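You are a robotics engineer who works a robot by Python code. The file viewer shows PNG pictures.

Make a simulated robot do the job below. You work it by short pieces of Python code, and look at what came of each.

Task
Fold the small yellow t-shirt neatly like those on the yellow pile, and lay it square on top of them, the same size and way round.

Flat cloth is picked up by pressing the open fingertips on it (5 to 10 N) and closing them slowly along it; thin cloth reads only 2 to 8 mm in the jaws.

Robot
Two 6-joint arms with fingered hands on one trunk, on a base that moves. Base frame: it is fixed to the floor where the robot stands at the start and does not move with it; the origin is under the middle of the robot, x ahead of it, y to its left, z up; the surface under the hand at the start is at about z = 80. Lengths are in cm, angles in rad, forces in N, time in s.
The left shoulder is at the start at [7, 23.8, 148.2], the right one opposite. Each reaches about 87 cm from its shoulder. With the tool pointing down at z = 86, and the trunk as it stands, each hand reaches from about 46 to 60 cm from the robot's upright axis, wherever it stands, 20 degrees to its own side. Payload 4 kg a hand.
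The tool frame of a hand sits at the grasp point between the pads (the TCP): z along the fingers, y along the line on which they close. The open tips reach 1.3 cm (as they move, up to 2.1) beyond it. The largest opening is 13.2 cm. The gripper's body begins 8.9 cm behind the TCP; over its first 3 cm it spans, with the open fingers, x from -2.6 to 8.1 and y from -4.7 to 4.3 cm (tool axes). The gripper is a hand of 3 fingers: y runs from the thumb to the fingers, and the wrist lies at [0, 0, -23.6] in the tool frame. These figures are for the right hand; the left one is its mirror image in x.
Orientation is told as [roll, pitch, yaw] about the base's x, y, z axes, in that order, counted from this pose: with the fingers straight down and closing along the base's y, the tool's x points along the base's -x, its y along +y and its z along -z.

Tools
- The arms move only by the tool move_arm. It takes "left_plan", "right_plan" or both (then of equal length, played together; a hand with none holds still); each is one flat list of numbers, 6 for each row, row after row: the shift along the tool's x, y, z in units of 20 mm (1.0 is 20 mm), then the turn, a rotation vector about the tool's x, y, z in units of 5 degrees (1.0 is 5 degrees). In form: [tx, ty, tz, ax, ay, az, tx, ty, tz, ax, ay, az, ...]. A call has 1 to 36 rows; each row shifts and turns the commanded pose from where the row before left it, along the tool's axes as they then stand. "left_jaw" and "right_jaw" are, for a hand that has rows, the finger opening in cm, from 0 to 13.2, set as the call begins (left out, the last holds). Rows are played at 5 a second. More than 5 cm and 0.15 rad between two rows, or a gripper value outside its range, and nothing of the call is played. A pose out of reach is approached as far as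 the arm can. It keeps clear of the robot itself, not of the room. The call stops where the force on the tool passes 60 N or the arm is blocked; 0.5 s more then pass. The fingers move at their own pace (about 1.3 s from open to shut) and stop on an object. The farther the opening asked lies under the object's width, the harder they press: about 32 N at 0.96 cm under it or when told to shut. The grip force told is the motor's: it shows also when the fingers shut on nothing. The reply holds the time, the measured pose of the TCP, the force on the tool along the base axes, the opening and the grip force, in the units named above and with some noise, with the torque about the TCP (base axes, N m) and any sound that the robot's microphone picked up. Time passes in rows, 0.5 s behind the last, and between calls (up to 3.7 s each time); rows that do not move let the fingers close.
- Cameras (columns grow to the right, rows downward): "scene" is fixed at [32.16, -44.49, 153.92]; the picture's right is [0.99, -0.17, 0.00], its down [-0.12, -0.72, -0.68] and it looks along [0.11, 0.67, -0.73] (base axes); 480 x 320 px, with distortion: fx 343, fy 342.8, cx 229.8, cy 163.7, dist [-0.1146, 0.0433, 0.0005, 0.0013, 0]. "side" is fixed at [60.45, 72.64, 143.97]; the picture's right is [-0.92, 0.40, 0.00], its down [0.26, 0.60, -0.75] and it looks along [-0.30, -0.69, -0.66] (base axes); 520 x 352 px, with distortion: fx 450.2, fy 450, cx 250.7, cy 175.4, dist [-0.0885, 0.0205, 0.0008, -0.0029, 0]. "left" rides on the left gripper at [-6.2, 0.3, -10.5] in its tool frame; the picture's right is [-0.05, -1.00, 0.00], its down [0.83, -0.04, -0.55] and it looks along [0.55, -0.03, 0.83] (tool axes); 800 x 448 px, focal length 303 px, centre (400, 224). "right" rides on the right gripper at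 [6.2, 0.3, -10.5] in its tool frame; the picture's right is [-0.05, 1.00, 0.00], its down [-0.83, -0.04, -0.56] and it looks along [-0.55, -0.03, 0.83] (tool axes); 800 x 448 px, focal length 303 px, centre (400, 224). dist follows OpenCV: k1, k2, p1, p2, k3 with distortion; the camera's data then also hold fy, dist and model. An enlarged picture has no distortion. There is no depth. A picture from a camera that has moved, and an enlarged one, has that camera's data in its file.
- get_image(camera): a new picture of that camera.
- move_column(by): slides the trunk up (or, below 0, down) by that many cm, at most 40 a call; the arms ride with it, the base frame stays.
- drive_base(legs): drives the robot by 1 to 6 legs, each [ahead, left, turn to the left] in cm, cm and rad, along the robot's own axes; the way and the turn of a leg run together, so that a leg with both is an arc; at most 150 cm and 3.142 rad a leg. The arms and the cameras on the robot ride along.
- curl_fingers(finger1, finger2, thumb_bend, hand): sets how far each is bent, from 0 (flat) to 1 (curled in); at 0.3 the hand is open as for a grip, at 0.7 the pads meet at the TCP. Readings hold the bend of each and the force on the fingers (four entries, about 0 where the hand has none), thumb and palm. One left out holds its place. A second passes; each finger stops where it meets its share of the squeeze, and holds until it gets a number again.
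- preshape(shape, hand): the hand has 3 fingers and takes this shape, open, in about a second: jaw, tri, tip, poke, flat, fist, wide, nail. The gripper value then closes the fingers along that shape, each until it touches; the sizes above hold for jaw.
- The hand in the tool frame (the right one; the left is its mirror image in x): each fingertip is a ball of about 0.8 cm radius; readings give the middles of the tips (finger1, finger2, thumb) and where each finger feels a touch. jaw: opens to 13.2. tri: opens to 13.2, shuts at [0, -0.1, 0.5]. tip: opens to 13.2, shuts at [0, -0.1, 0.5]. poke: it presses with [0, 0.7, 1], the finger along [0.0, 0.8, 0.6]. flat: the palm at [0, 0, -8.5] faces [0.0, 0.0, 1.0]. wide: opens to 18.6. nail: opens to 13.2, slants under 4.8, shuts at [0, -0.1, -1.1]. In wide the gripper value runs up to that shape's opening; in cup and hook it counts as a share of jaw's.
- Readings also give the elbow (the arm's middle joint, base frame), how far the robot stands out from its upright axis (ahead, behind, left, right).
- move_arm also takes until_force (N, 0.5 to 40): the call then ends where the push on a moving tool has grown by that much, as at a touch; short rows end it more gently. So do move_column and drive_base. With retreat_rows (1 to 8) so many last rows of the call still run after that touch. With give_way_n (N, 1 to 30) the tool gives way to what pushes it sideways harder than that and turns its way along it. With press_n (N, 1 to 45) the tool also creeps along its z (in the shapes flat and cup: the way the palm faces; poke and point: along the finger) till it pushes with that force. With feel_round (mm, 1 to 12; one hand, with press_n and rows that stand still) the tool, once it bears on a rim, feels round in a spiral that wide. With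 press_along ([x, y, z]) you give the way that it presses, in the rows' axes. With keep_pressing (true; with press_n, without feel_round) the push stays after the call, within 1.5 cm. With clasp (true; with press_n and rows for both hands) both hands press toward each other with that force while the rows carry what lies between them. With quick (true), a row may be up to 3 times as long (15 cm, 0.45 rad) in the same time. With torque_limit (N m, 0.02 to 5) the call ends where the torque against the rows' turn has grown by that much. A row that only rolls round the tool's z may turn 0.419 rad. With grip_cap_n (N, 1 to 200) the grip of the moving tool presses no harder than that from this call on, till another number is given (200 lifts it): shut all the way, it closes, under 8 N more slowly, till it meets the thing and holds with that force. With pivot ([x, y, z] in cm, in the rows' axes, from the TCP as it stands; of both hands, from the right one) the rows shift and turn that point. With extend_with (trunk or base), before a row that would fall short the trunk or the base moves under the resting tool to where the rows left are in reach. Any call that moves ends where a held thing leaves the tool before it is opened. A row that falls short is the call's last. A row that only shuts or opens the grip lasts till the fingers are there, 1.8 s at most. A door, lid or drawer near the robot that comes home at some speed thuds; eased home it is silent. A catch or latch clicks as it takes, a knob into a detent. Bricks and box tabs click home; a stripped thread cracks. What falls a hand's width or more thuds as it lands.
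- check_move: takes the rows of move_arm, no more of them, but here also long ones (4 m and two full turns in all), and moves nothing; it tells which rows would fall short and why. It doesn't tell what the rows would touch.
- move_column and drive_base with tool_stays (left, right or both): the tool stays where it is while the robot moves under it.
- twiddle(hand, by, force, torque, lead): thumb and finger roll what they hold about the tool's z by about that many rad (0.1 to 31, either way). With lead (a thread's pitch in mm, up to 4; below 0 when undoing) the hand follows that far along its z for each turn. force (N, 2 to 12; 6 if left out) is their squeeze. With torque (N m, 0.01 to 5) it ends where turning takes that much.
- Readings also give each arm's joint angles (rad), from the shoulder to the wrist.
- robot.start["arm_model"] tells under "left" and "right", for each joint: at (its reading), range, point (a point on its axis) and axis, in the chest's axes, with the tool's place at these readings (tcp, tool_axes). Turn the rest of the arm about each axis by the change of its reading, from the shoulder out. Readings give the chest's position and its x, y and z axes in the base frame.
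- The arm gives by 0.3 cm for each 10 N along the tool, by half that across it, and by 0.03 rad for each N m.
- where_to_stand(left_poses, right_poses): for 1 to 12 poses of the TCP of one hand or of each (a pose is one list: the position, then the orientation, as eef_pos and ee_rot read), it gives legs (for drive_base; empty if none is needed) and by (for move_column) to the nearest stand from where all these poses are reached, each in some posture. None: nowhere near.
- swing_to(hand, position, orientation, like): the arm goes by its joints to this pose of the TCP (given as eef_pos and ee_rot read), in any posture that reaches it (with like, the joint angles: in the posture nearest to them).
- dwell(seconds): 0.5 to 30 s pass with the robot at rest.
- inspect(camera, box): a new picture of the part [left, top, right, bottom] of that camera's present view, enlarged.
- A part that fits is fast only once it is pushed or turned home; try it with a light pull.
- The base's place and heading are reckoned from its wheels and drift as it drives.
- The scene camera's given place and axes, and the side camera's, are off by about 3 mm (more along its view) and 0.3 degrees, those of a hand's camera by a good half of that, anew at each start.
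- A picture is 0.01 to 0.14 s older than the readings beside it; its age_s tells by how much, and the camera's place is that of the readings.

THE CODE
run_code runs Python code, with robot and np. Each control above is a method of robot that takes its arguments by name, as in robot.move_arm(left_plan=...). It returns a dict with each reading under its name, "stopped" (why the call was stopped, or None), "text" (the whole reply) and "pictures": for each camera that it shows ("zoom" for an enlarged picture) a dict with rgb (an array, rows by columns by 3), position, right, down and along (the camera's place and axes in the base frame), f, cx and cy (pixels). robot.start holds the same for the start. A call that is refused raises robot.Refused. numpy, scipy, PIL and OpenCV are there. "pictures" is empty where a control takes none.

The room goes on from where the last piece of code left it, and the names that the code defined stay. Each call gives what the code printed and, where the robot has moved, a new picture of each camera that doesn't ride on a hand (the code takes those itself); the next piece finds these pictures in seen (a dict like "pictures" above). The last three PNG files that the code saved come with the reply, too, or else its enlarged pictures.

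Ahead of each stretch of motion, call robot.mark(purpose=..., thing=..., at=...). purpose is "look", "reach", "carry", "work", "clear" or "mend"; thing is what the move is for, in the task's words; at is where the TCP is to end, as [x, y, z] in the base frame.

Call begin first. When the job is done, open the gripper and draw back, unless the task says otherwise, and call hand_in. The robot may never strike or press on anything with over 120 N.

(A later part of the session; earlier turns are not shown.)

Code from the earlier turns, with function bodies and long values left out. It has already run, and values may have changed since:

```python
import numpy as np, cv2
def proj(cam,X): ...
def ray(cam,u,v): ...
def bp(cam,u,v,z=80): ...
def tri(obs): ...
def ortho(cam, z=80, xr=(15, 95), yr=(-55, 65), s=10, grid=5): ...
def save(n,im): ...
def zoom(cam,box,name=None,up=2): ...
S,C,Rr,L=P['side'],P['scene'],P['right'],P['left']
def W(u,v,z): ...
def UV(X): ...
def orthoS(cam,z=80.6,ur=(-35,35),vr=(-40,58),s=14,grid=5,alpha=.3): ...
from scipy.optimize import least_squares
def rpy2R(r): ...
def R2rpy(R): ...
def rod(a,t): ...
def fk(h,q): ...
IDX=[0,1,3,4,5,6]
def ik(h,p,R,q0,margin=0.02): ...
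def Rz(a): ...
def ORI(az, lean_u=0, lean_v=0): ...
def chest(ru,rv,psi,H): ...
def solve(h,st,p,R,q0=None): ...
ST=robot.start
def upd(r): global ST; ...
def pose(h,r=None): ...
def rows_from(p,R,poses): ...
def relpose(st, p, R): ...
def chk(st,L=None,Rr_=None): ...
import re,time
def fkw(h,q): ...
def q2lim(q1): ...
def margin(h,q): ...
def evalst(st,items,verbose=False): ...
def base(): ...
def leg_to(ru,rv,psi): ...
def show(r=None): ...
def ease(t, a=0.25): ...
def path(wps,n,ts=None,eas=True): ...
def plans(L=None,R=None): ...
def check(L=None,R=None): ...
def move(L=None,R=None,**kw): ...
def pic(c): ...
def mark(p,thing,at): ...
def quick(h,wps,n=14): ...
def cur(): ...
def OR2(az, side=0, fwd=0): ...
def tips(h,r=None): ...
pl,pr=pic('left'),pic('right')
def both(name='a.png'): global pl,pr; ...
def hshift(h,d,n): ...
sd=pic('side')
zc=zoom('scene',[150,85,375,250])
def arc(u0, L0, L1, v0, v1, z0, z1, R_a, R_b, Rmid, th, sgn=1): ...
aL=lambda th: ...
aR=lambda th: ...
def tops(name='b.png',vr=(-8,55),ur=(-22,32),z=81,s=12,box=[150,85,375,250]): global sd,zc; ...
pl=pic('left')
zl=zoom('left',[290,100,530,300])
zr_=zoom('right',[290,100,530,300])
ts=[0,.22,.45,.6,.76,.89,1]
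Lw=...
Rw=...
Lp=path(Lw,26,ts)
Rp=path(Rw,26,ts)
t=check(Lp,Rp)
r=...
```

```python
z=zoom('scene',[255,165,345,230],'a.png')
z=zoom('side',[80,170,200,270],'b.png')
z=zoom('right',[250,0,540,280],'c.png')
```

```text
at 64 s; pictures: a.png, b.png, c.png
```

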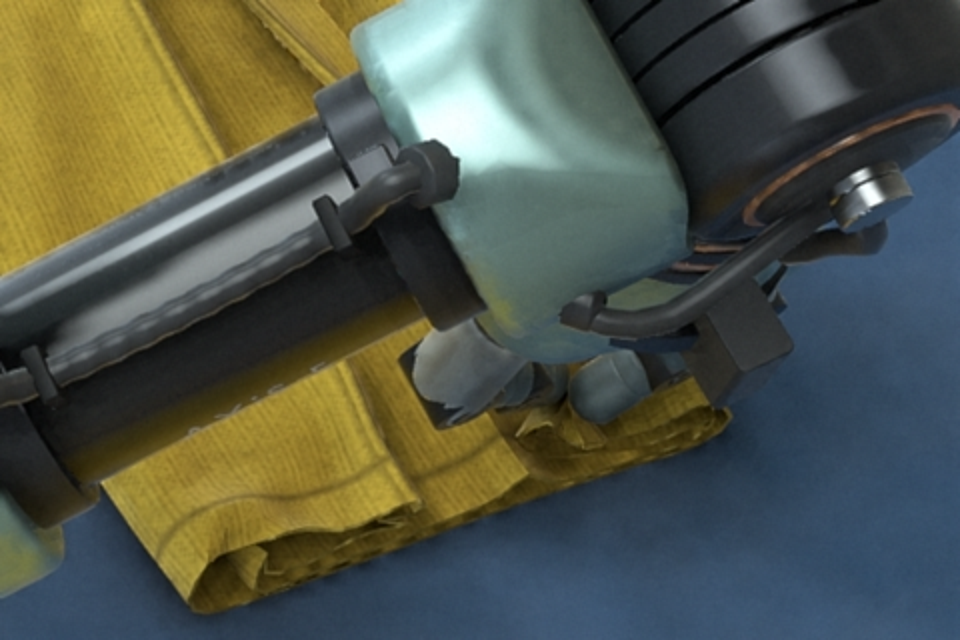

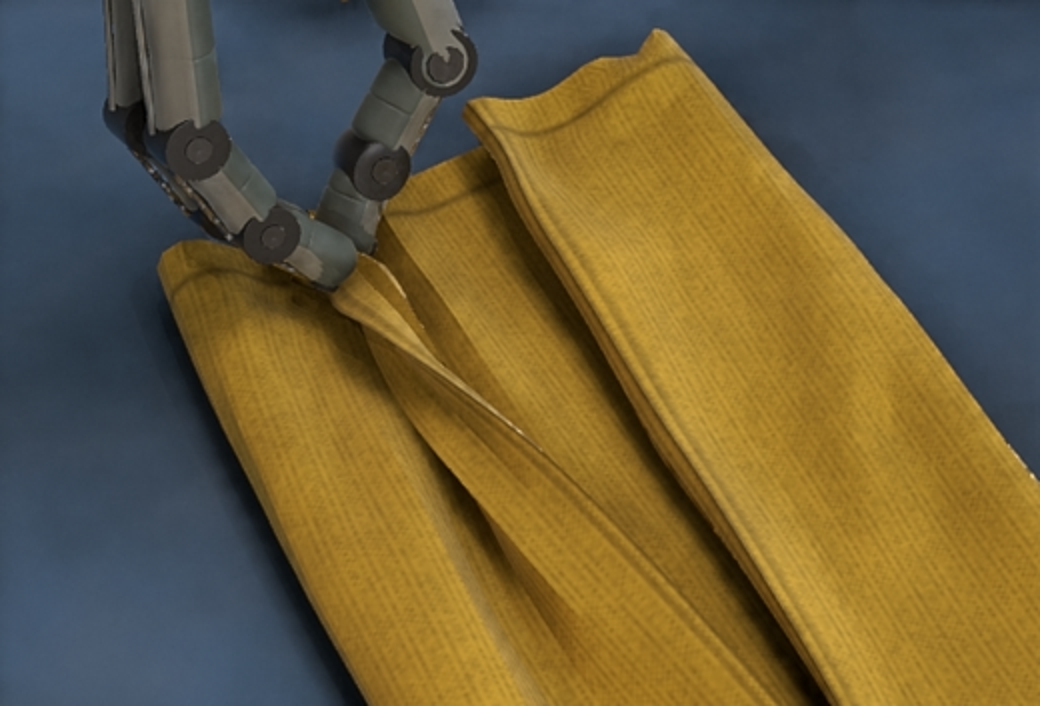

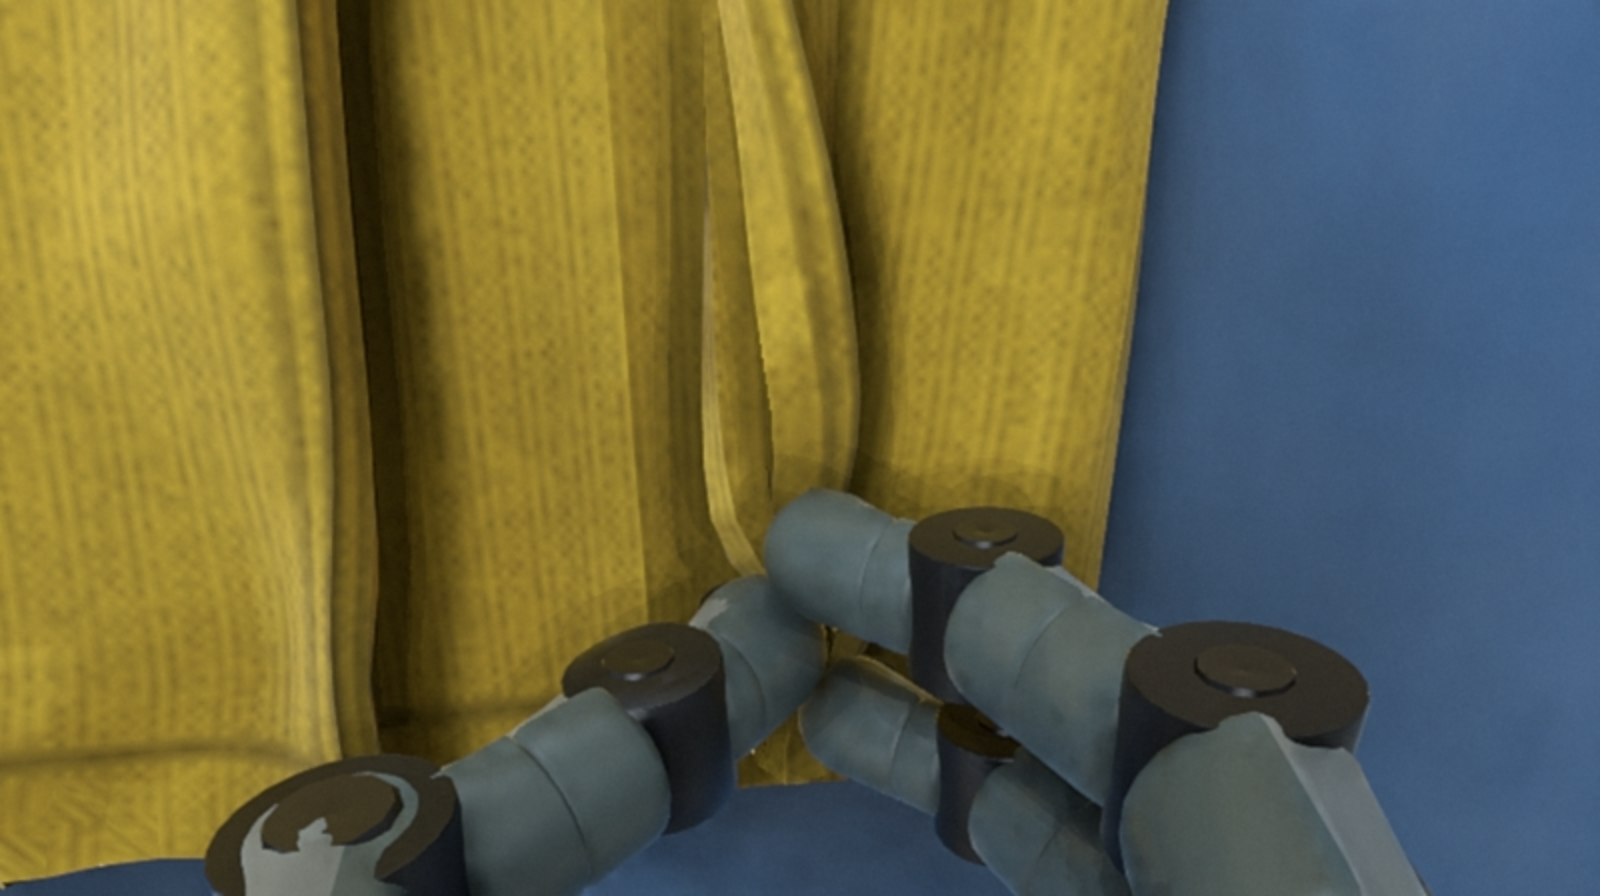

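```python
z=zoom('scene',[290,195,340,228],'a.png',3)
z=zoom('side',[150,250,290,352],'b.png')
z=zoom('scene',[200,90,290,150],'c.png')
```

```text
at 64 s; pictures: a.png, b.png, c.png
```

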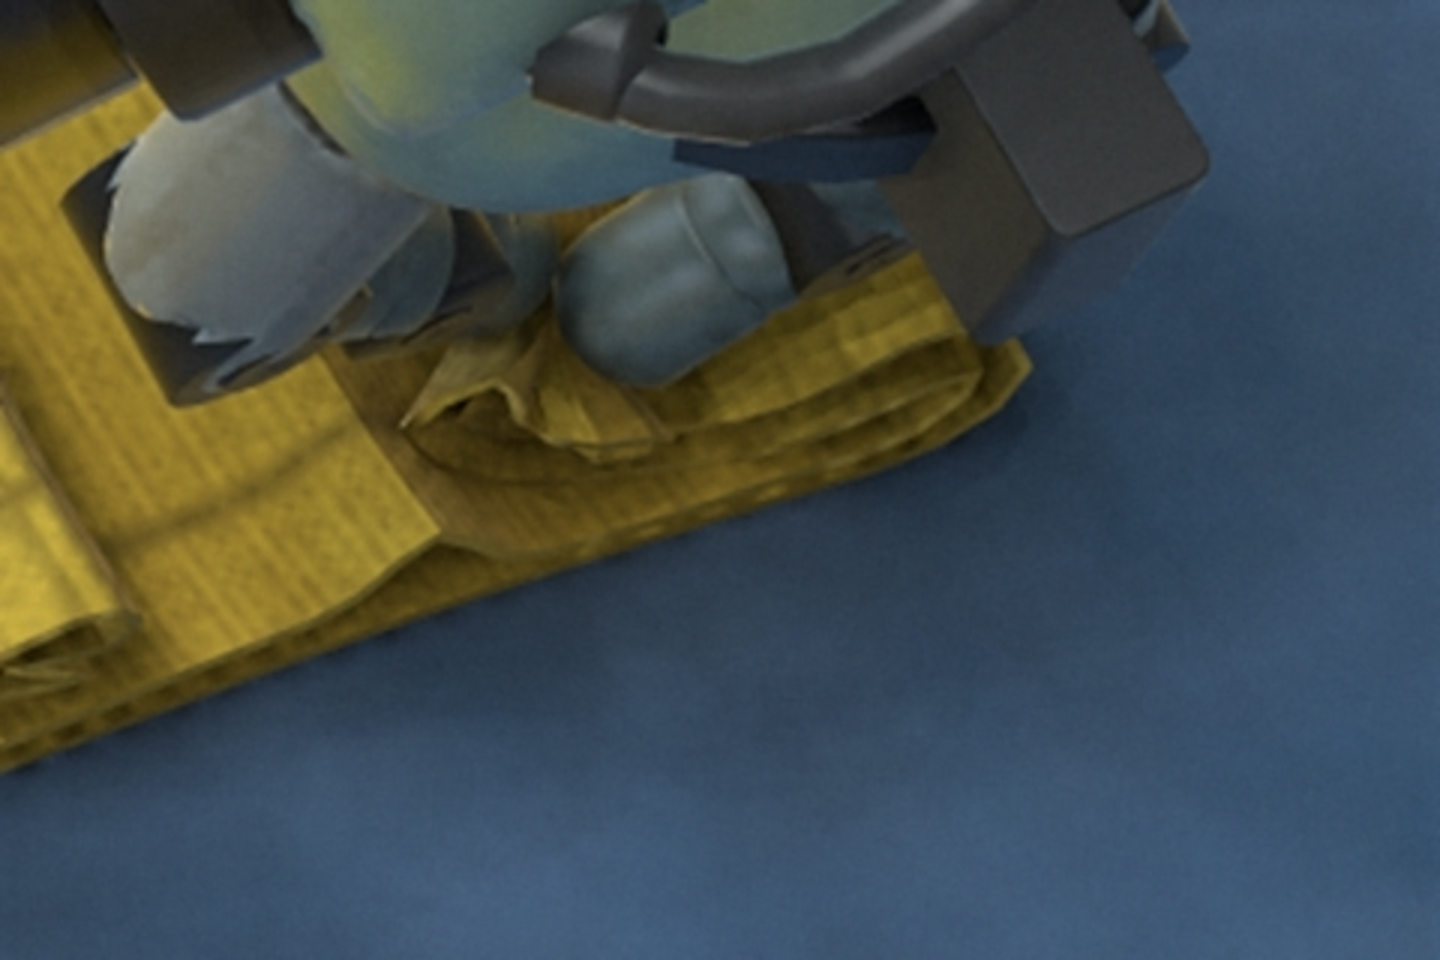

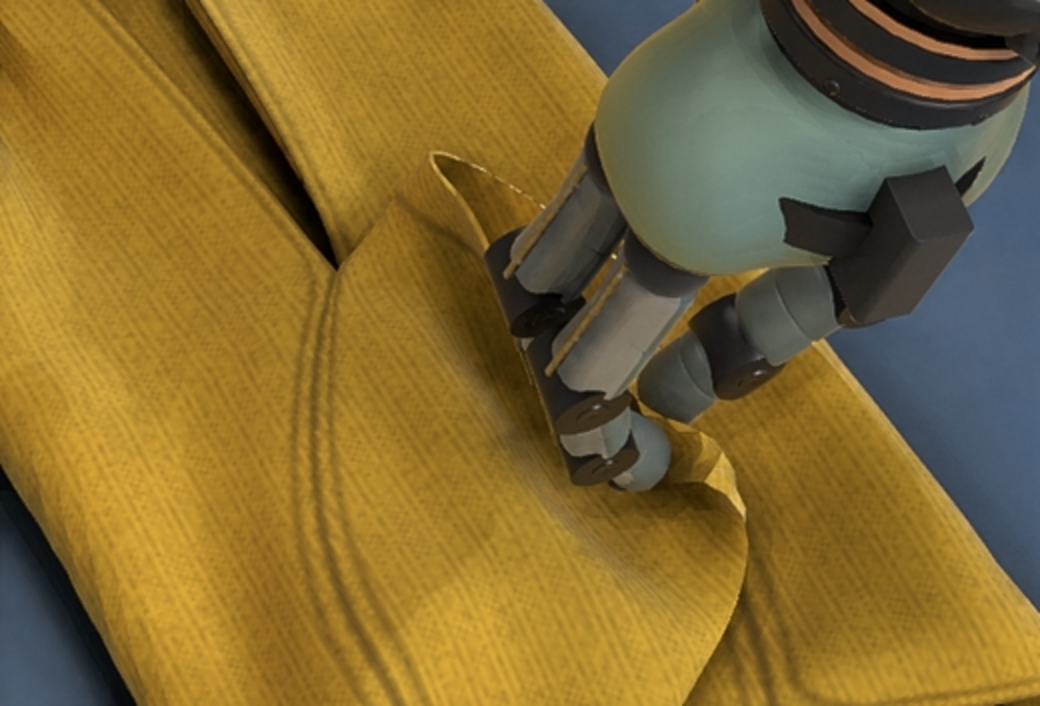

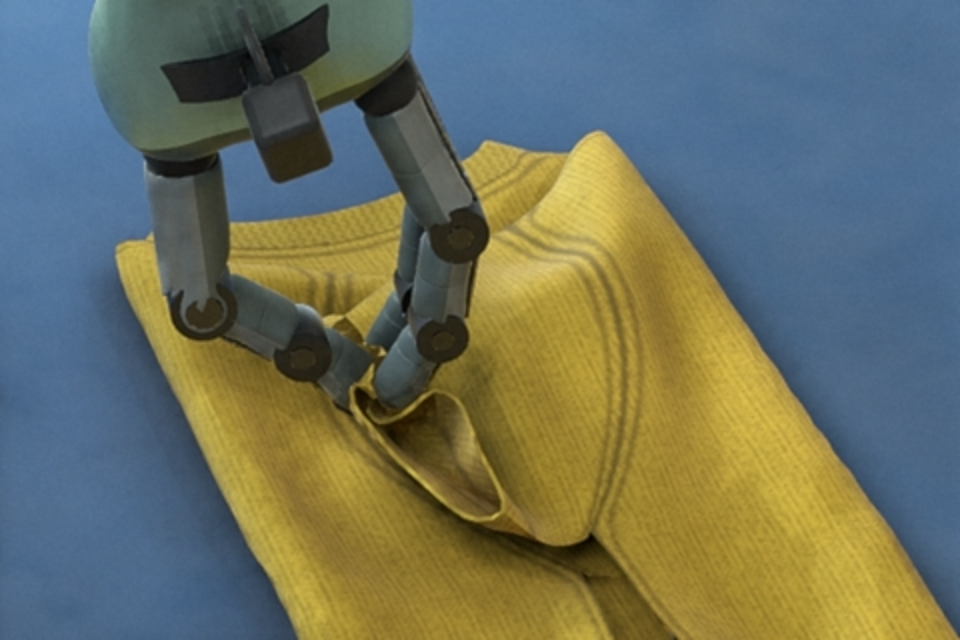

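```python
Lw=[pose('left'),(W(4.5,36.5,88.2),OR2(-5,-10,22)),(W(13.6,36.3,91.2),OR2(0,-8,20))]
Rw=[pose('right'),(W(6.5,1.9,84.6),OR2(0,16,11)),(W(11.2,1.9,84.4),OR2(0,14,10))]
Lp=path(Lw,10);Rp=path(Rw,10)
L2=path([Lp[-1],(W(9,36.4,89.4),OR2(-4,-9,20)),(W(5,36.5,86.4),OR2(-8,-9,18)),(W(1.5,36.5,84.1),OR2(-12,-10,16))],12)
R2=path([Rp[-1],(W(8.5,1.9,83.9),OR2(0,15,10)),(W(5.9,2.0,82.9),OR2(0,16,10))],12)
t=check(Lp+L2,Rp+R2)
def widths(z=81):
    out=[]
    for cam in (sd,zc):
        s=20;im=orthoS(cam,z=z,ur=(-16,16),vr=(-2,52),s=s,grid=0).astype(float)
        m=(im[...,0]>1.6*im[...,2])&(im[...,1]>1.3*im[...,2])&(im[...,0]>60)
        row=[]
        for v in (1.5,5,10,15,20,25,30,35,40,45):
            c=m[:,int((52-v)*s)];i=np.where(c)[0]
            row.append((v,round(16-i[0]/s,1),round(16-i[-1]/s,1),round((i[-1]-i[0])/s,1)) if len(i) else None)
        print(row)
if 'short' not in t:
    mark('mend','far fold of the small yellow t-shirt',L2[-1][0])
    r=move(Lp+L2,Rp+R2);both();tops();widths()
```

```text
left_plan 22 max step 2.35 0.037
right_plan 22 max step 1.22 0.01
every row is in reach
t 68.4 stopped None
  left [ 1.46 36.54 84.06] F [2.2, 1.5, 1.3] w 0.0 gf 12.1 ff [0.0, 0.0, 0.0, 0.0, 0.0, 0.1] q [-0.037, 0.026, 0.0, 2.178, 0.229, -1.866, 0.0]
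  right [ 5.91  2.03 82.92] F [-0.4, 0.2, 0.1] w 0.0 gf 12.1 ff [0.1, 0.0, 0.0, 0.1, 0.0, 0.1] q [0.286, -0.096, 0.0, 1.735, 0.208, -1.866, -0.059]
  base [-43.65  22.61] -7.31 chest z 124.13
[(1.5, np.float64(7.8), np.float64(-10.8), np.float64(18.5)), (5, np.float64(8.2), np.float64(-10.6), np.float64(18.8)), (10, np.float64(8.6), np.float64(-10.6), np.float64(19.2)), (15, np.float64(9.0), np.float64(-10.4), np.float64(19.4)), (20, np.float64(9.4), np.float64(-9.0), np.float64(18.4)), (25, np.float64(9.5), np.float64(-9.9), np.float64(19.4)), (30, np.float64(9.5), np.float64(-9.7), np.float64(19.2)), (35, np.float64(8.0), np.float64(-0.4), np.float64(8.4)), (40, np.float64(1.3), np.float64(-9.2), np.float64(10.6)), (45, np.float64(-5.2), np.float64(-8.8), np.float64(3.6))]
[(1.5, np.float64(8.3), np.float64(-9.9), np.float64(18.2)), (5, np.float64(3.1), np.float64(-7.6), np.float64(10.6)), None, (15, np.float64(3.2), np.float64(-6.8), np.float64(10.0)), (20, np.float64(10.2), np.float64(-9.2), np.float64(19.4)), (25, np.float64(10.4), np.float64(-9.1), np.float64(19.4)), (30, np.float64(10.6), np.float64(-8.8), np.float64(19.4)), (35, np.float64(10.6), np.float64(-8.6), np.float64(19.2)), (40, np.float64(10.6), np.float64(-8.2), np.float64(18.8)), (45, np.float64(10.2), np.float64(-7.9), np.float64(18.0))]
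at 69 s; pictures: scene, side, a.png, b.png
```

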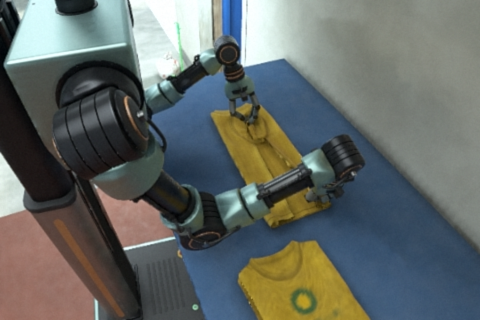

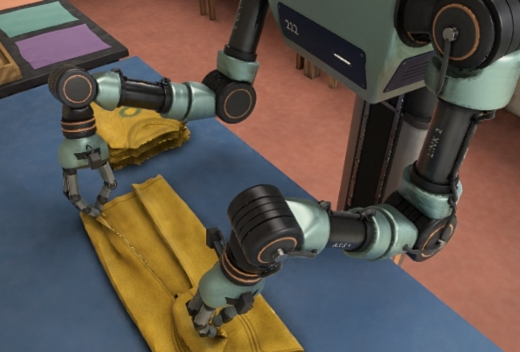

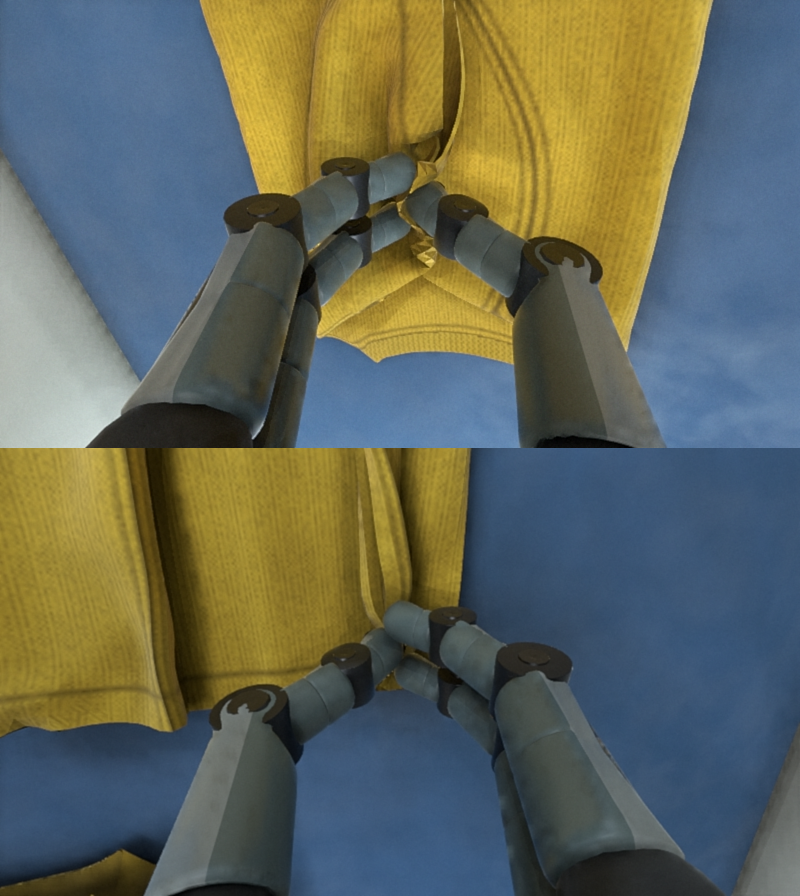

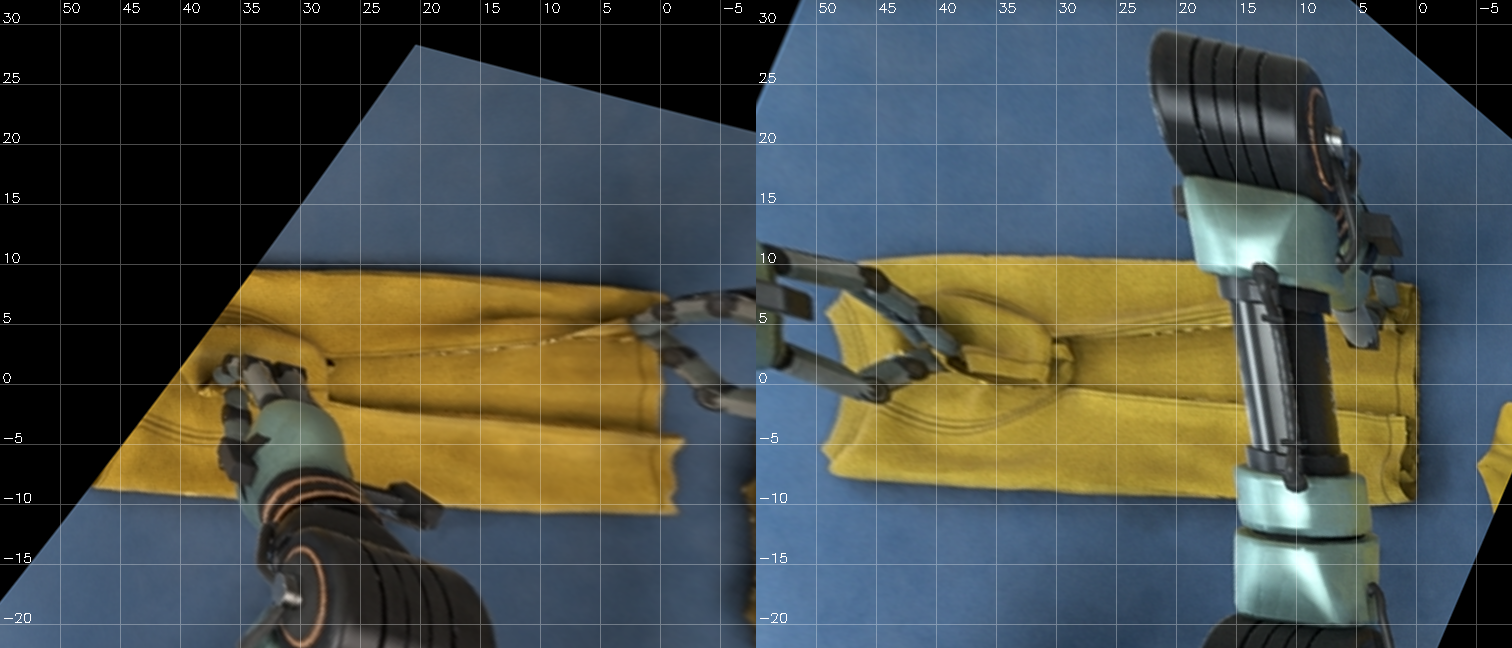

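```python
mark('clear','far side of the small yellow t-shirt',W(-1,37,84))
Lp=path([pose('left'),(W(-0.9,36.9,83.7),OR2(-12,-8,12))],4,eas=False)
Rp=path([pose('right'),(W(3.5,2.0,82.9),OR2(0,16,10))],4,eas=False)
t=check(Lp,Rp)
if 'short' not in t:
    r=move(Lp,Rp,left_jaw=4,right_jaw=4);both()
    print(tips('left'),tips('right'))
    z=zoom('scene',[200,90,290,150],'b.png')
    z=zoom('side',[60,160,300,352],'c.png')
```

```text
left_plan 4 max step 0.6 0.019
right_plan 4 max step 0.6 0.002
every row is in reach
t 70.5 stopped None
  left [-0.84 36.84 83.75] F [2.4, 1.6, 1.1] w 4.09 gf 0.1 ff [0.0, 0.1, 0.0, 0.1, 0.0, 0.0] q [-0.056, -0.016, 0.0, 2.206, 0.159, -1.95, -0.028]
  right [ 3.55  2.   82.88] F [0.0, -0.3, -0.2] w 3.93 gf 0.0 ff [0.1, 0.1, 0.1, 0.0, 0.0, 0.0] q [0.225, -0.093, 0.0, 1.819, 0.216, -1.897, -0.056]
  base [-43.65  22.61] -7.31 chest z 124.13
[[ 1.57 35.02 84.  ]
 [ 2.25 37.28 83.67]
 [-3.54 37.32 82.81]] [[ 6.34  3.28 83.21]
 [ 6.52  0.99 82.58]
 [ 0.78  2.09 81.96]]
at 70 s; pictures: scene, side, a.png, b.png, c.png
```

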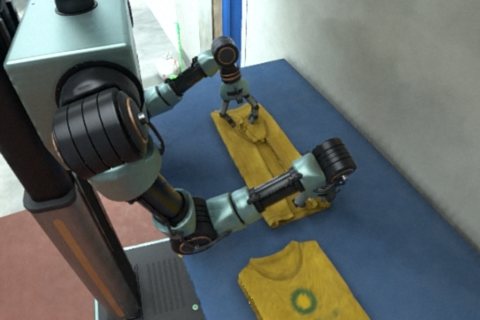

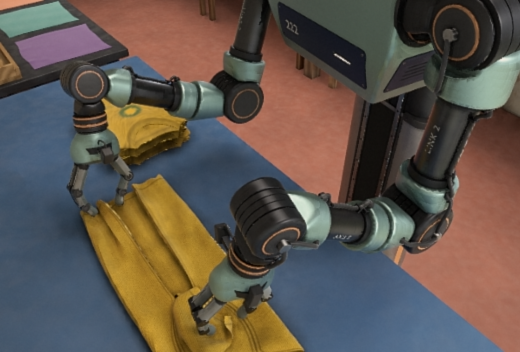

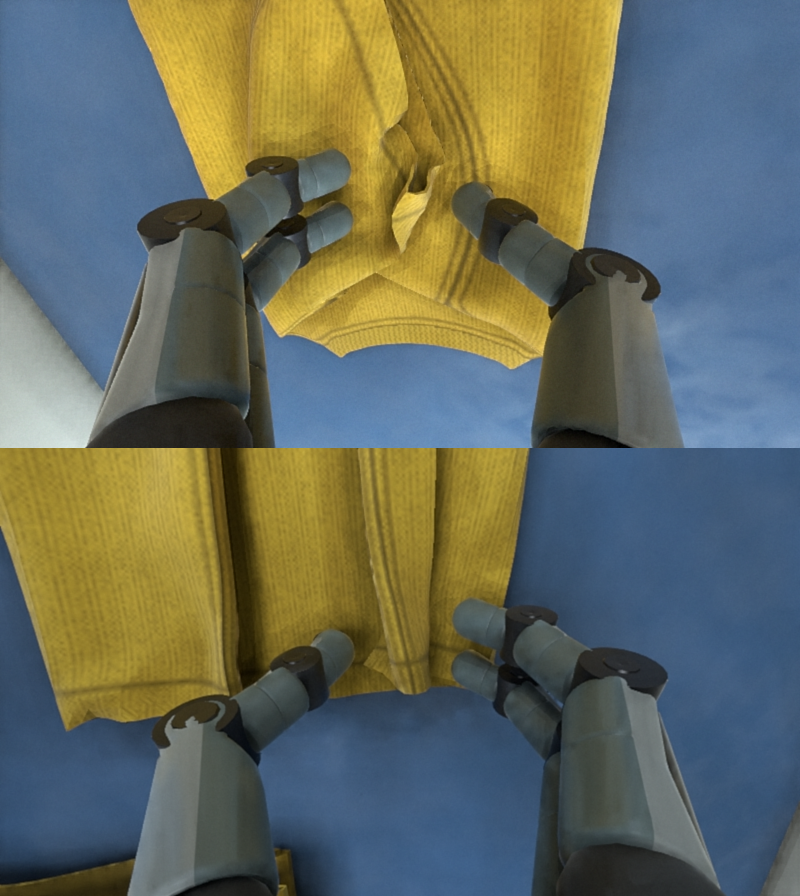

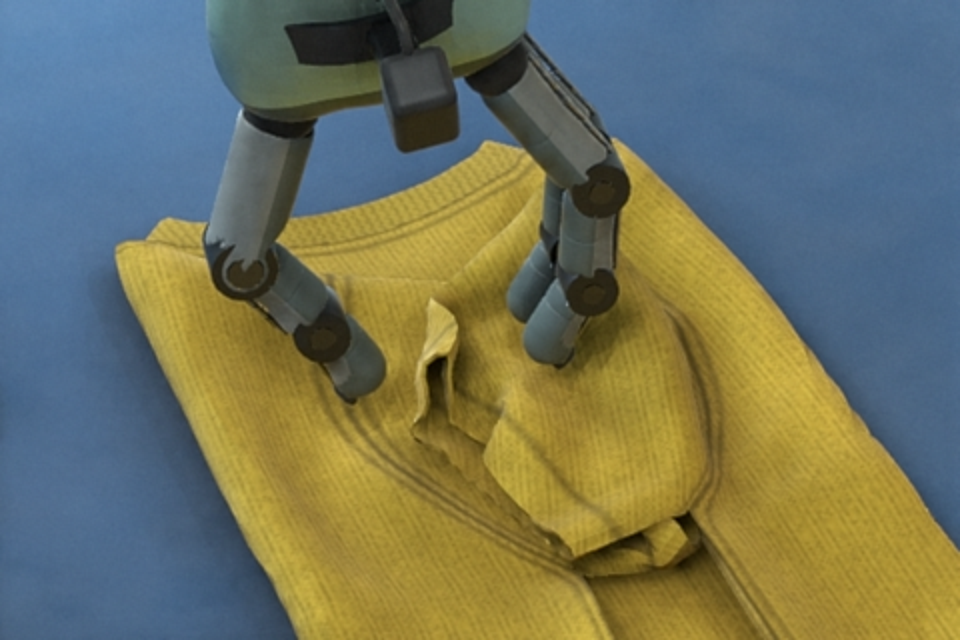

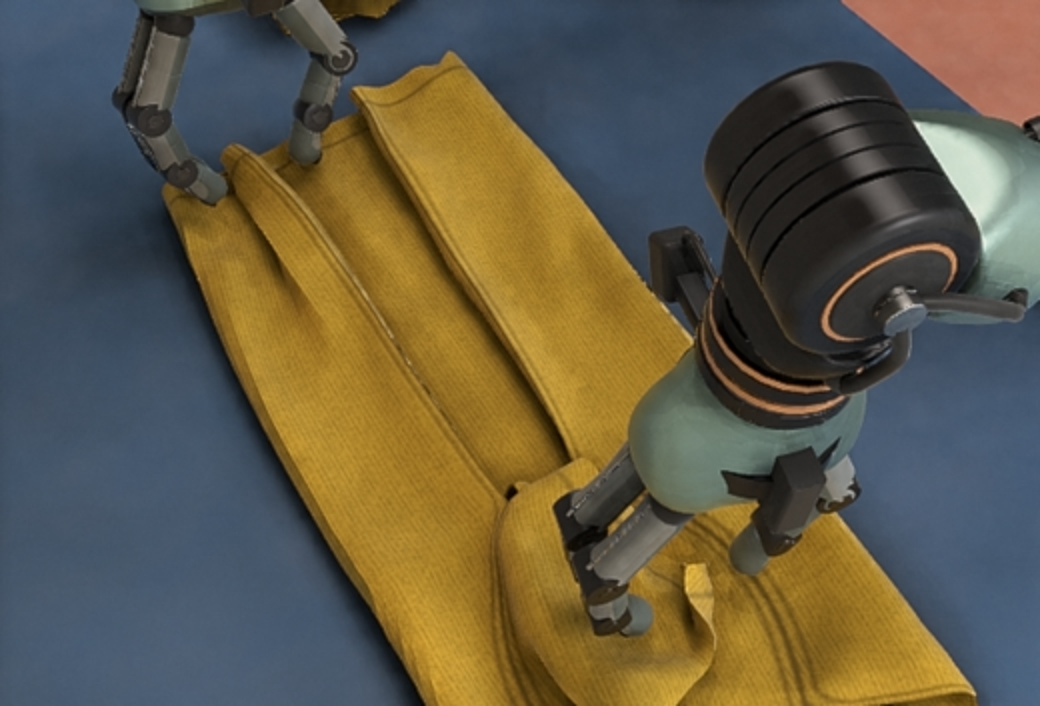

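```python
from scipy.optimize import minimize
def segd(p1,q1,p2,q2):
    d1=q1-p1;d2=q2-p2;r=p1-p2;a=d1@d1+1e-9;e=d2@d2+1e-9;f=d2@r;c=d1@r;b=d1@d2;den=a*e-b*b
    s=np.clip((b*f-c*e)/den,0,1) if den>1e-9 else 0.
    t=(b*s+f)/e
    if t<0: t=0;s=np.clip(-c/a,0,1)
    elif t>1: t=1;s=np.clip((b-c)/a,0,1)
    return np.linalg.norm(p1+d1*s-p2-d2*t)
def fastik(h,pc,Rc):
    # closed form, chest frame; elbow-down branch
    sg=1 if h=='left' else -1
    w=pc-Rc[:,2]*23.65-np.array([6.8,sg*23.75,0.05])
    L1=np.hypot(32.05,3);L2=np.hypot(31.55,2.95);a1=np.arctan2(3,32.05);a2=np.arctan2(2.95,31.55)
    d=np.linalg.norm(w);over=max(0,d-(L1+L2)+.01);dd=min(d,L1+L2-.01)
    q4=np.arccos(np.clip((dd*dd-L1*L1-L2*L2)/(2*L1*L2),-1,1))+a1+a2
    fx=3+L2*np.sin(q4-a2);fz=32.05+L2*np.cos(q4-a2);w=w*dd/d
    q2=np.arcsin(np.clip(sg*w[1]/fz,-1,1))
    q1=np.arctan2(w[0],-w[2])-np.arctan2(fx,fz*np.cos(q2))
    Ru=rod(np.array([0,-1.,0]),q1)@rod(np.array([sg*1.,0,0]),q2)
    el=Ru@np.array([3,0,-32.05])+np.array([6.8,sg*23.75,0.05])
    Rf=Ru@rod(np.array([0,-1.,0]),q4)
    M=Rf.T@Rc@np.array([[0,1,0],[1,0,0],[0,0,-1.]]).T   # wrist rotation
    zt=-M[:,2]
    q6=-np.arccos(np.clip(-zt[2],-1,1));a=np.arctan2(-zt[1],-zt[0])
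    M2=(rod(np.array([0,0,1.]),a)@rod(np.array([0,-1.,0]),q6)).T@M
    b=np.arctan2(M2[1,0],M2[0,0])
    return np.array([q1,q2,0,q4,sg*a,q6,sg*b]),over,el
for h in ('left','right'):
    c0=np.array(ST['chest position']);Rc0=np.array(ST['chest axes']).T;p,R=pose(h)
    q,o,el=fastik(h,Rc0.T@(p-c0),Rc0.T@R);print(np.round(q,3),ST[h+'_joint angles'],np.round(c0+Rc0@el,1),ST[h+'_elbow'])
z=zoom('scene',[130,170,220,260],'a.png')
for px in [(163,208),(168,222)]:
    d=ray(C,*px);print([np.round(UV(C['position']+d*(zz-C['position'][2])/d[2]),1) for zz in (0,10,20,30)])
```

```text
[-0.051 -0.015  0.     2.198  0.159 -1.947 -0.028] [-0.056, -0.016, 0.0, 2.206, 0.159, -1.95, -0.028] [17.3 37.5 92. ] [17.2, 37.5, 92.0]
[ 0.229 -0.092  0.     1.81   0.216 -1.893 -0.056] [0.225, -0.093, 0.0, 1.819, 0.216, -1.897, -0.056] [30.9 -5.3 93.8] [30.7, -5.3, 93.7]
[array([-28. ,  77.8,   0. ]), array([-28.6,  70.2,  10. ]), array([-29.2,  62.7,  20. ]), array([-29.8,  55.1,  30. ])]
[array([-28. ,  67.9,   0. ]), array([-28.6,  60.9,  10. ]), array([-29.2,  54. ,  20. ]), array([-29.8,  47.1,  30. ])]
at 70 s; pictures: a.png
```

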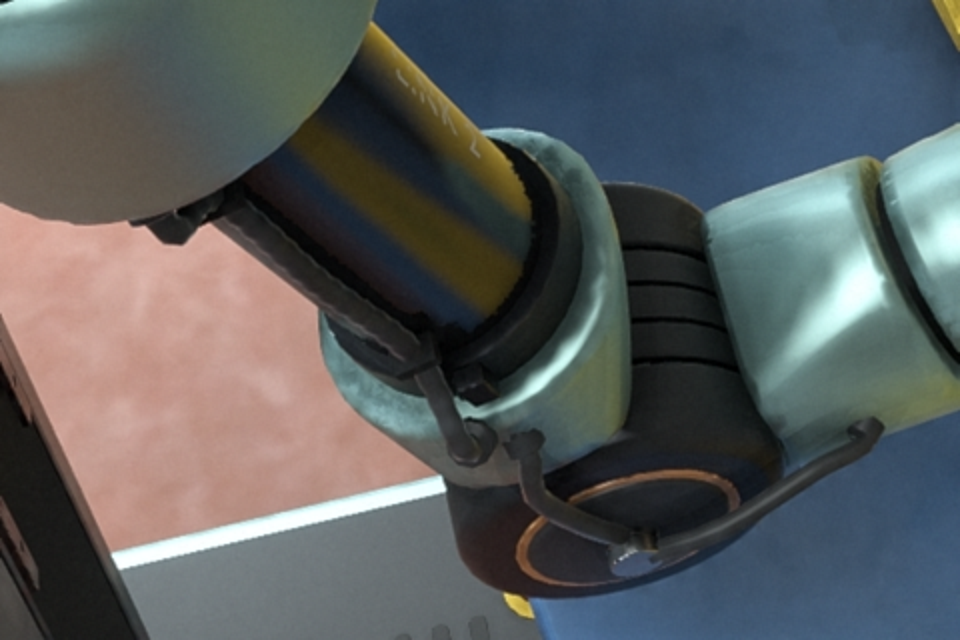

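```python
def caps(h,p,R,el):
    sg=-1 if h=='left' else 1
    T=lambda x,y,z:p+R@np.array([sg*x,y,z])
    w=T(0,0,-23.65);f=(el-w)/np.linalg.norm(el-w)
    return [(T(0,0,-10.5),T(0,0,-19),5.0),(T(4,.3,-12),T(7.2,.3,-11.3),2.3),(T(-4,0,-12),T(-4,0,-15),2.2),(w,w,7.6),(w+6*f,el,5.8),(el,el,7.8),
            (T(0,4.5,-5),T(0,-4.5,-5),2.3)]
def armstate(h,st,p,R):
    c,Rc=chest(*st);q,o,el=fastik(h,Rc.T@(p-c),Rc.T@R);return q,o,c+Rc@el
def basegap(st):
    ru,rv,psi=st[:3];M=Rz(-psi)[:2,:2];g=99
    for leg in ((-28.5,-53),(-28.5,67)):
        d=np.abs(M@(np.array(leg)-[ru,rv]))-np.array([16,14.]);g=min(g,np.linalg.norm(np.maximum(d,0))+min(max(d),0)-8-3.5)
    col=max((Rz(psi)[:2,:2]@np.array(k))[0] for k in ((-1,10),(-1,-10)))
    return g,-32.3-(ru+col)
def margins(st,PL,PR):
    out={};cs={}
    for h,(p,R) in (('left',PL),('right',PR)):
        q,o,el=armstate(h,st,p,R);k=h[0]
        out[k+'q2']=(q[1]-q2lim(q[0]))*40;out[k+'q4']=(q[3]-.42)*10-o;out[k+'q4h']=(2.45-q[3])*20;out[k+'q6']=(1.97-abs(q[5]))*20;out[k+'q7']=(2.9-abs(q[6]))*20;out[k+'q5']=(2.7-abs(q[4]))*20
        out[k+'q6s']=(abs(q[5])-.3)*10
        cs[h]=caps(h,p,R,el);out[k+'el']=el[2]-7.8-87.5 if UV(el)[0]>-40 and UV(el)[1]<3 else el[2]-7.8-83
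    out['gap']=min(segd(a[0],a[1],b[0],b[1])-a[2]-b[2] for a in cs['left'] for b in cs['right'])-1.0
    g,c=basegap(st);out['leg']=g-5;out['col']=c-6
    return out
def optimize(pL,pR,x0,lo,hi,wts,ref,need=.6,fixed=None):
    def mk(x): return tuple(x[:4]),(pL,OR2(*x[4:7])),(pR,OR2(*x[7:10]))
    def f(x):
        m=margins(*mk(x));return sum(max(0,need-v)**2 for v in m.values())*30+np.sum((np.array(wts)*(x-np.array(ref)))**2)
    s=minimize(f,x0,bounds=list(zip(lo,hi)),method='L-BFGS-B',options=dict(maxiter=150,eps=1e-3))
    m=margins(*mk(s.x));return s.x,s.fun,{k:round(float(v),1) for k,v in m.items() if v<1.5}
t0=time.time()
for aL,aR_ in ((90,90),(90,-90),(-90,90),(-90,-90)):
  for seed in ((-52,-28,30,122),(-48,-22,25,135)):
    sL=-15 if aL>0 else 15;sR=15 if aR_>0 else -15
    x0=[*seed,aL,sL,0,aR_,sR,0]
    x,fv,m=optimize(W(-7.3,2.2,81.9),W(5.2,2.2,81.9),x0,[-62,-45,0,108,aL-30,-35,-8,aR_-30,-35,-8],[-40,10,50,149,aL+30,35,8,aR_+30,35,8],[0,0,0,0,.08,.1,.4,.08,.1,.4],[0,0,0,0,aL,0,0,aR_,0,0])
    print(aL,aR_,np.round(x,1),round(fv,1),m)
print(time.time()-t0)
```

```text
90 90 [-46.4 -27.3  27.6 122.9  60.  -35.   -3.7  67.4  21.7   3.1] 30.1 {'lq2': 0.5, 'lel': 0.8, 'rq2': 0.5, 'rq4': 0.6, 'leg': 0.6}
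90 90 [-46.3 -27.3  27.5 122.9  60.  -35.   -3.8  67.9  22.    3.2] 30.1 {'lq2': 0.6, 'lel': 0.7, 'rq2': 0.5, 'rq4': 0.6, 'leg': 0.6}
90 -90 [ -46.3  -27.2   27.3  122.8   60.   -35.    -3.1 -114.6  -22.7   -2.6] 29.9 {'lq2': 0.6, 'lel': 0.6, 'rq2': 0.5, 'rq4': 0.6, 'leg': 0.6}
90 -90 [ -46.1  -27.1   27.4  122.8   60.   -35.    -3.6 -112.9  -22.7   -2.6] 30.0 {'lq2': 0.6, 'lel': 0.6, 'rq2': 0.5, 'rq4': 0.6, 'leg': 0.6}
-90 90 [ -45.4  -26.7   26.8  123.  -120.    35.     2.6   65.2   25.2    1.8] 30.2 {'lq2': 0.6, 'lel': 0.6, 'rq2': 0.5, 'rq4': 0.6, 'leg': 0.6}
-90 90 [ -46.8  -27.5   27.5  123.  -120.    35.     3.3   64.5   21.5    2.9] 30.1 {'lq2': 0.6, 'lel': 0.8, 'rq2': 0.6, 'rq4': 0.6, 'leg': 0.6}
-90 -90 [ -46.9  -27.6   27.4  123.  -120.    35.     3.  -116.9  -21.4   -2.9] 30.1 {'lq2': 0.6, 'lel': 0.8, 'rq2': 0.5, 'rq4': 0.6, 'leg': 0.6}
-90 -90 [ -46.3  -27.3   27.4  122.8 -120.    35.     3.4 -113.4  -22.3   -3. ] 30.0 {'lq2': 0.6, 'lel': 0.6, 'rq2': 0.5, 'rq4': 0.6, 'leg': 0.6}
18.41213035583496
at 70 s; pictures: none, as the robot has not moved
```

```python
def ride(s1,s2,p,R):
    c1,R1=chest(*s1);c2,R2=chest(*s2);M=R2@R1.T;return c2+M@(p-c1),M@R
gL,gR=np.array([-7.9,2.2]),np.array([5.5,2.2])
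eL,eR=np.array([-6.0,45.0]),np.array([7.4,44.5])
def unpack(x):
    S1=(x[0],x[1],x[2],x[3]);S2=(x[4],x[5],x[6],x[3])
    A=((W(*gL,82),OR2(*x[7:10])),(W(*gR,82),OR2(*x[10:13])))
    cu,cv,h,sk=x[13:17];d=6.7*np.array([np.cos(np.radians(sk)),np.sin(np.radians(sk))])
    B=((W(cu-d[0],cv-d[1],h),OR2(*x[17:20])),(W(cu+d[0],cv+d[1],h),OR2(*x[20:23])))
    B2=tuple(ride(S1,S2,*b) for b in B)
    Cc=((W(*eL,84.5),OR2(*x[23:26])),(W(*eR,84.5),OR2(*x[26:29])))
    return S1,S2,A,B,B2,Cc
def cost(x,need=.6):
    S1,S2,A,B,B2,Cc=unpack(x);c=0
    for s,k in ((S1,A),(S1,B),(S2,Cc)): c+=30*sum(max(0,need-v)**2 for v in margins(s,*k).values())
    c+=(.06*(x[7]-75))**2+(.16*x[8])**2+(.4*(x[9]-3))**2+(.08*(x[10]-90))**2+(.16*x[11])**2+(.4*(x[12]-3))**2
    c+=(.8*(x[13]+.8))**2+(.5*(x[14]-12))**2+(.5*(x[15]-96))**2+(.15*x[16])**2
    m=UV((B2[0][0]+B2[1][0])/2);dd=UV(B2[1][0])-UV(B2[0][0]);sk2=np.degrees(np.arctan2(dd[1],dd[0]))
    c+=(.8*(m[0]-.3))**2+(.15*(sk2+2))**2+(1.0*((45-m[1])-.8*(m[2]-84)))**2
    c+=np.sum((.03*(x[17:23]-x[7:13]))**2)
    c+=(.06*(x[23]-90))**2+(.06*x[24])**2+(.1*(x[25]+10))**2+(.06*(x[26]-90))**2+(.06*x[27])**2+(.1*(x[28]+10))**2
    return c
x0=np.array([-46,-27,27,123,-44,-2,44, 60,-33,0,68,21,3, -1,9,93,-6, 60,-35,5,68,35,10, 80,-25,0,80,10,5.])
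lo=[-62,-45,0,108,-62,-30,10, 45,-40,-8,60,-40,-8, -6,3,88,-14]+[30,-60,-45]*2+[50,-45,-35]*2
hi=[-40,10,50,149,-40,30,60, 120,40,10,120,40,10, 4,16,100,10]+[130,60,45]*2+[130,45,20]*2
t0=time.time();s=minimize(cost,x0,bounds=list(zip(lo,hi)),method='L-BFGS-B',options=dict(maxiter=200,eps=1e-3,maxfun=9000));xF=s.x
print(time.time()-t0,s.fun)
S1,S2,A,B,B2,Cc=unpack(xF)
print('S1',np.round(S1,1),'S2',np.round(S2,1));print('grip',np.round(xF[7:13],1),'carry',np.round(xF[13:23],1),'end',np.round(xF[23:],1))
print('B2',[np.round(UV(b[0]),1) for b in B2])
for s_,k in ((S1,A),(S1,B),(S2,Cc)):
    print({a:round(float(v),1) for a,v in margins(s_,*k).items() if v<1.5},[ (np.round(armstate(h,s_,*kk)[0][IDX],2),np.round(UV(armstate(h,s_,*kk)[2]),0)) for h,kk in zip(('left','right'),k)])
```

```text
7.909502267837524 189.20746929499816
S1 [-46.1 -27.4  29.  122.3] S2 [-44.3  -0.5  42.7 122.3]
grip [ 56.8 -35.6  -2.7  68.5  23.2   2.3] carry [ -0.1   5.9  93.2  -7.3  60.  -35.    5.   62.4  27.6  15.3] end [ 75.  -28.5  -8.   75.6   1.4   9.8]
B2 [array([-14.1,  42. ,  93.2]), array([-0.8, 43.5, 93.2])]
{'lq2': 0.0, 'lel': 0.2, 'rq4': 0.7, 'leg': 0.4} [(array([ 0.08, -0.16,  1.92,  0.41, -1.71,  0.61]), array([-45.,  -5.,  91.])), (array([ 1.  , -0.28,  0.49,  0.23, -1.66, -0.45]), array([ -9., -24., 108.]))]
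{'lq6': 0.9, 'rq2': 0.9, 'leg': 0.4} [(array([ 0.27, -0.12,  2.09,  0.38, -1.92,  0.73]), array([-40.,  -1.,  92.])), (array([ 0.91, -0.28,  0.98,  0.39, -1.83, -0.31]), array([-10., -24., 106.]))]
{'rq2': 0.2, 'rq4': 0.3, 'gap': 0.0, 'col': -0.1} [(array([ 0.51, -0.13,  1.44,  0.37, -1.74,  0.76]), array([-39.,  31.,  96.])), (array([ 1.09, -0.31,  0.45, -0.07, -1.41, -0.3 ]), array([ -9.,  13., 111.]))]
at 70 s; pictures: none, as the robot has not moved
```

```python
def viol(st,PL,PR,need=.7): return [5.5*max(0,need-v) for v in margins(st,PL,PR).values()]
def lsq(f,x0,lo,hi):
    s=least_squares(f,np.clip(x0,np.array(lo)+1e-3,np.array(hi)-1e-3),bounds=(lo,hi),diff_step=None,x_scale=1.0,max_nfev=120);return s.x,2*s.cost
def rep(st,PL,PR):
    print('   ',np.round(st,1),{a:round(float(v),1) for a,v in margins(st,PL,PR).items() if v<1.2},[(np.round(armstate(h,st,*kk)[0][IDX],2),np.round(UV(armstate(h,st,*kk)[2]),0)) for h,kk in zip(('left','right'),(PL,PR))])
def fA(x):
    return np.r_[viol(tuple(x[:4]),(W(*gL,82),OR2(*x[4:7])),(W(*gR,82),OR2(*x[7:10]))),.06*(x[4]-70),.16*x[5],.5*(x[6]-2),.08*(x[7]-90),.16*x[8],.5*(x[9]-2)]
xA,c=lsq(fA,[-46,-27,28,123,60,-33,0,68,21,3],[-62,-45,0,108,45,-45,-8,55,-40,-8],[-40,10,50,149,120,40,10,120,40,10]);print('A',np.round(xA,1),c)
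S1=tuple(xA[:4]);rep(S1,(W(*gL,82),OR2(*xA[4:7])),(W(*gR,82),OR2(*xA[7:10])))
def fC(x):
    return np.r_[viol((*x[:3],S1[3]),(W(*eL,84.5),OR2(*x[3:6])),(W(*eR,84.5),OR2(*x[6:9]))),.05*(x[3]-90),.08*x[4],.12*(x[5]+10),.05*(x[6]-90),.08*x[7],.12*(x[8]+10)]
xC,c=lsq(fC,[-44,5,38,70,-28,-5,75,10,3],[-62,-45,0,45,-45,-30,55,-40,-30],[-40,30,60,120,40,20,120,40,20]);print('C',np.round(xC,1),c)
S2=(*xC[:3],S1[3]);rep(S2,(W(*eL,84.5),OR2(*xC[3:6])),(W(*eR,84.5),OR2(*xC[6:9])))
for vb,hb,vc in ((9,93,35),(7,92,36)):
    def fB(x):
        RL_,RR_=OR2(*x[:3]),OR2(*x[3:6])
        return np.r_[viol(S1,(W(-7.6,vb,hb),RL_),(W(5.8,vb,hb),RR_)),viol(S2,(W(-6.4,vc,hb),RL_),(W(7.0,vc,hb),RR_)),.05*(x-xA[4:10])]
    xB,c=lsq(fB,[60,-40,-5,62,25,25],[20,-70,-50,20,-60,-50],[130,60,50,130,70,60]);print('B',vb,hb,vc,np.round(xB,1),c)
    rep(S1,(W(-7.6,vb,hb),OR2(*xB[:3])),(W(5.8,vb,hb),OR2(*xB[3:])));rep(S2,(W(-6.4,vc,hb),OR2(*xB[:3])),(W(7,vc,hb),OR2(*xB[3:])))
```

```text
A [-47.9 -28.1  29.  123.5  48.  -34.2   0.   67.7  15.7   4. ] 43.51045321105973
    [-47.9 -28.1  29.  123.5] {'lq2': 0.6, 'rq2': 0.6, 'rq4': 0.7, 'leg': 0.7} [(array([ 0.16, -0.14,  1.78,  0.42, -1.72,  0.45]), array([-44.,  -4.,  93.])), (array([ 1.  , -0.3 ,  0.49,  0.12, -1.56, -0.43]), array([-11., -24., 110.]))]
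C [-44.9   4.2  42.   92.8  -4.8 -21.3  97.   -0.6   1.6] 4.088923011886222
    [-44.9   4.2  42.  123.5] {'lq2': 0.7, 'lq6': 0.9, 'rq2': 0.7, 'rq4': 0.7, 'gap': 0.7, 'col': 0.7} [(array([ 0.69, -0.24,  1.11,  0.19, -1.93,  1.13]), array([-34.,  36., 102.])), (array([ 1.06, -0.3 ,  0.49, -0.14, -1.54, -0.69]), array([ -9.,  17., 111.]))]
B 9 93 35 [ 33.  -60.6 -11.7  64.4  26.5  18. ] 3.5088424822763398
    [-47.9 -28.1  29.  123.5] {'rq2': 0.7, 'leg': 0.7} [(array([ 0.47,  0.25,  1.42,  1.35, -1.79,  0.48]), array([-43.,  11.,  97.])), (array([ 1.08, -0.3 ,  0.6 ,  0.4 , -1.59, -0.4 ]), array([-10., -23., 112.]))]
    [-44.9   4.2  42.  123.5] {'lq2': 0.7, 'lq6': 0.7, 'rq6': 0.7, 'col': 0.7} [(array([ 0.48, -0.17,  1.42,  0.99, -1.94,  0.42]), array([-39.,  34.,  97.])), (array([ 0.64,  0.01,  1.46,  0.6 , -1.94, -0.21]), array([ -8.,   5., 100.]))]
B 7 92 36 [ 35.4 -56.4 -11.5  64.9  24.1  15.6] 2.532155466934181
    [-47.9 -28.1  29.  123.5] {'rq2': 0.7, 'leg': 0.7} [(array([ 0.42,  0.2 ,  1.52,  1.23, -1.79,  0.54]), array([-43.,   9.,  96.])), (array([ 1.02, -0.3 ,  0.72,  0.33, -1.66, -0.39]), array([-11., -24., 110.]))]
    [-44.9   4.2  42.  123.5] {'lq2': 0.7, 'lq6': 0.7, 'rq6': 0.7, 'col': 0.7} [(array([ 0.48, -0.17,  1.43,  0.91, -1.94,  0.42]), array([-39.,  34.,  97.])), (array([ 0.67, -0.04,  1.39,  0.5 , -1.94, -0.23]), array([ -8.,   7., 100.]))]
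at 70 s; pictures: none, as the robot has not moved
```

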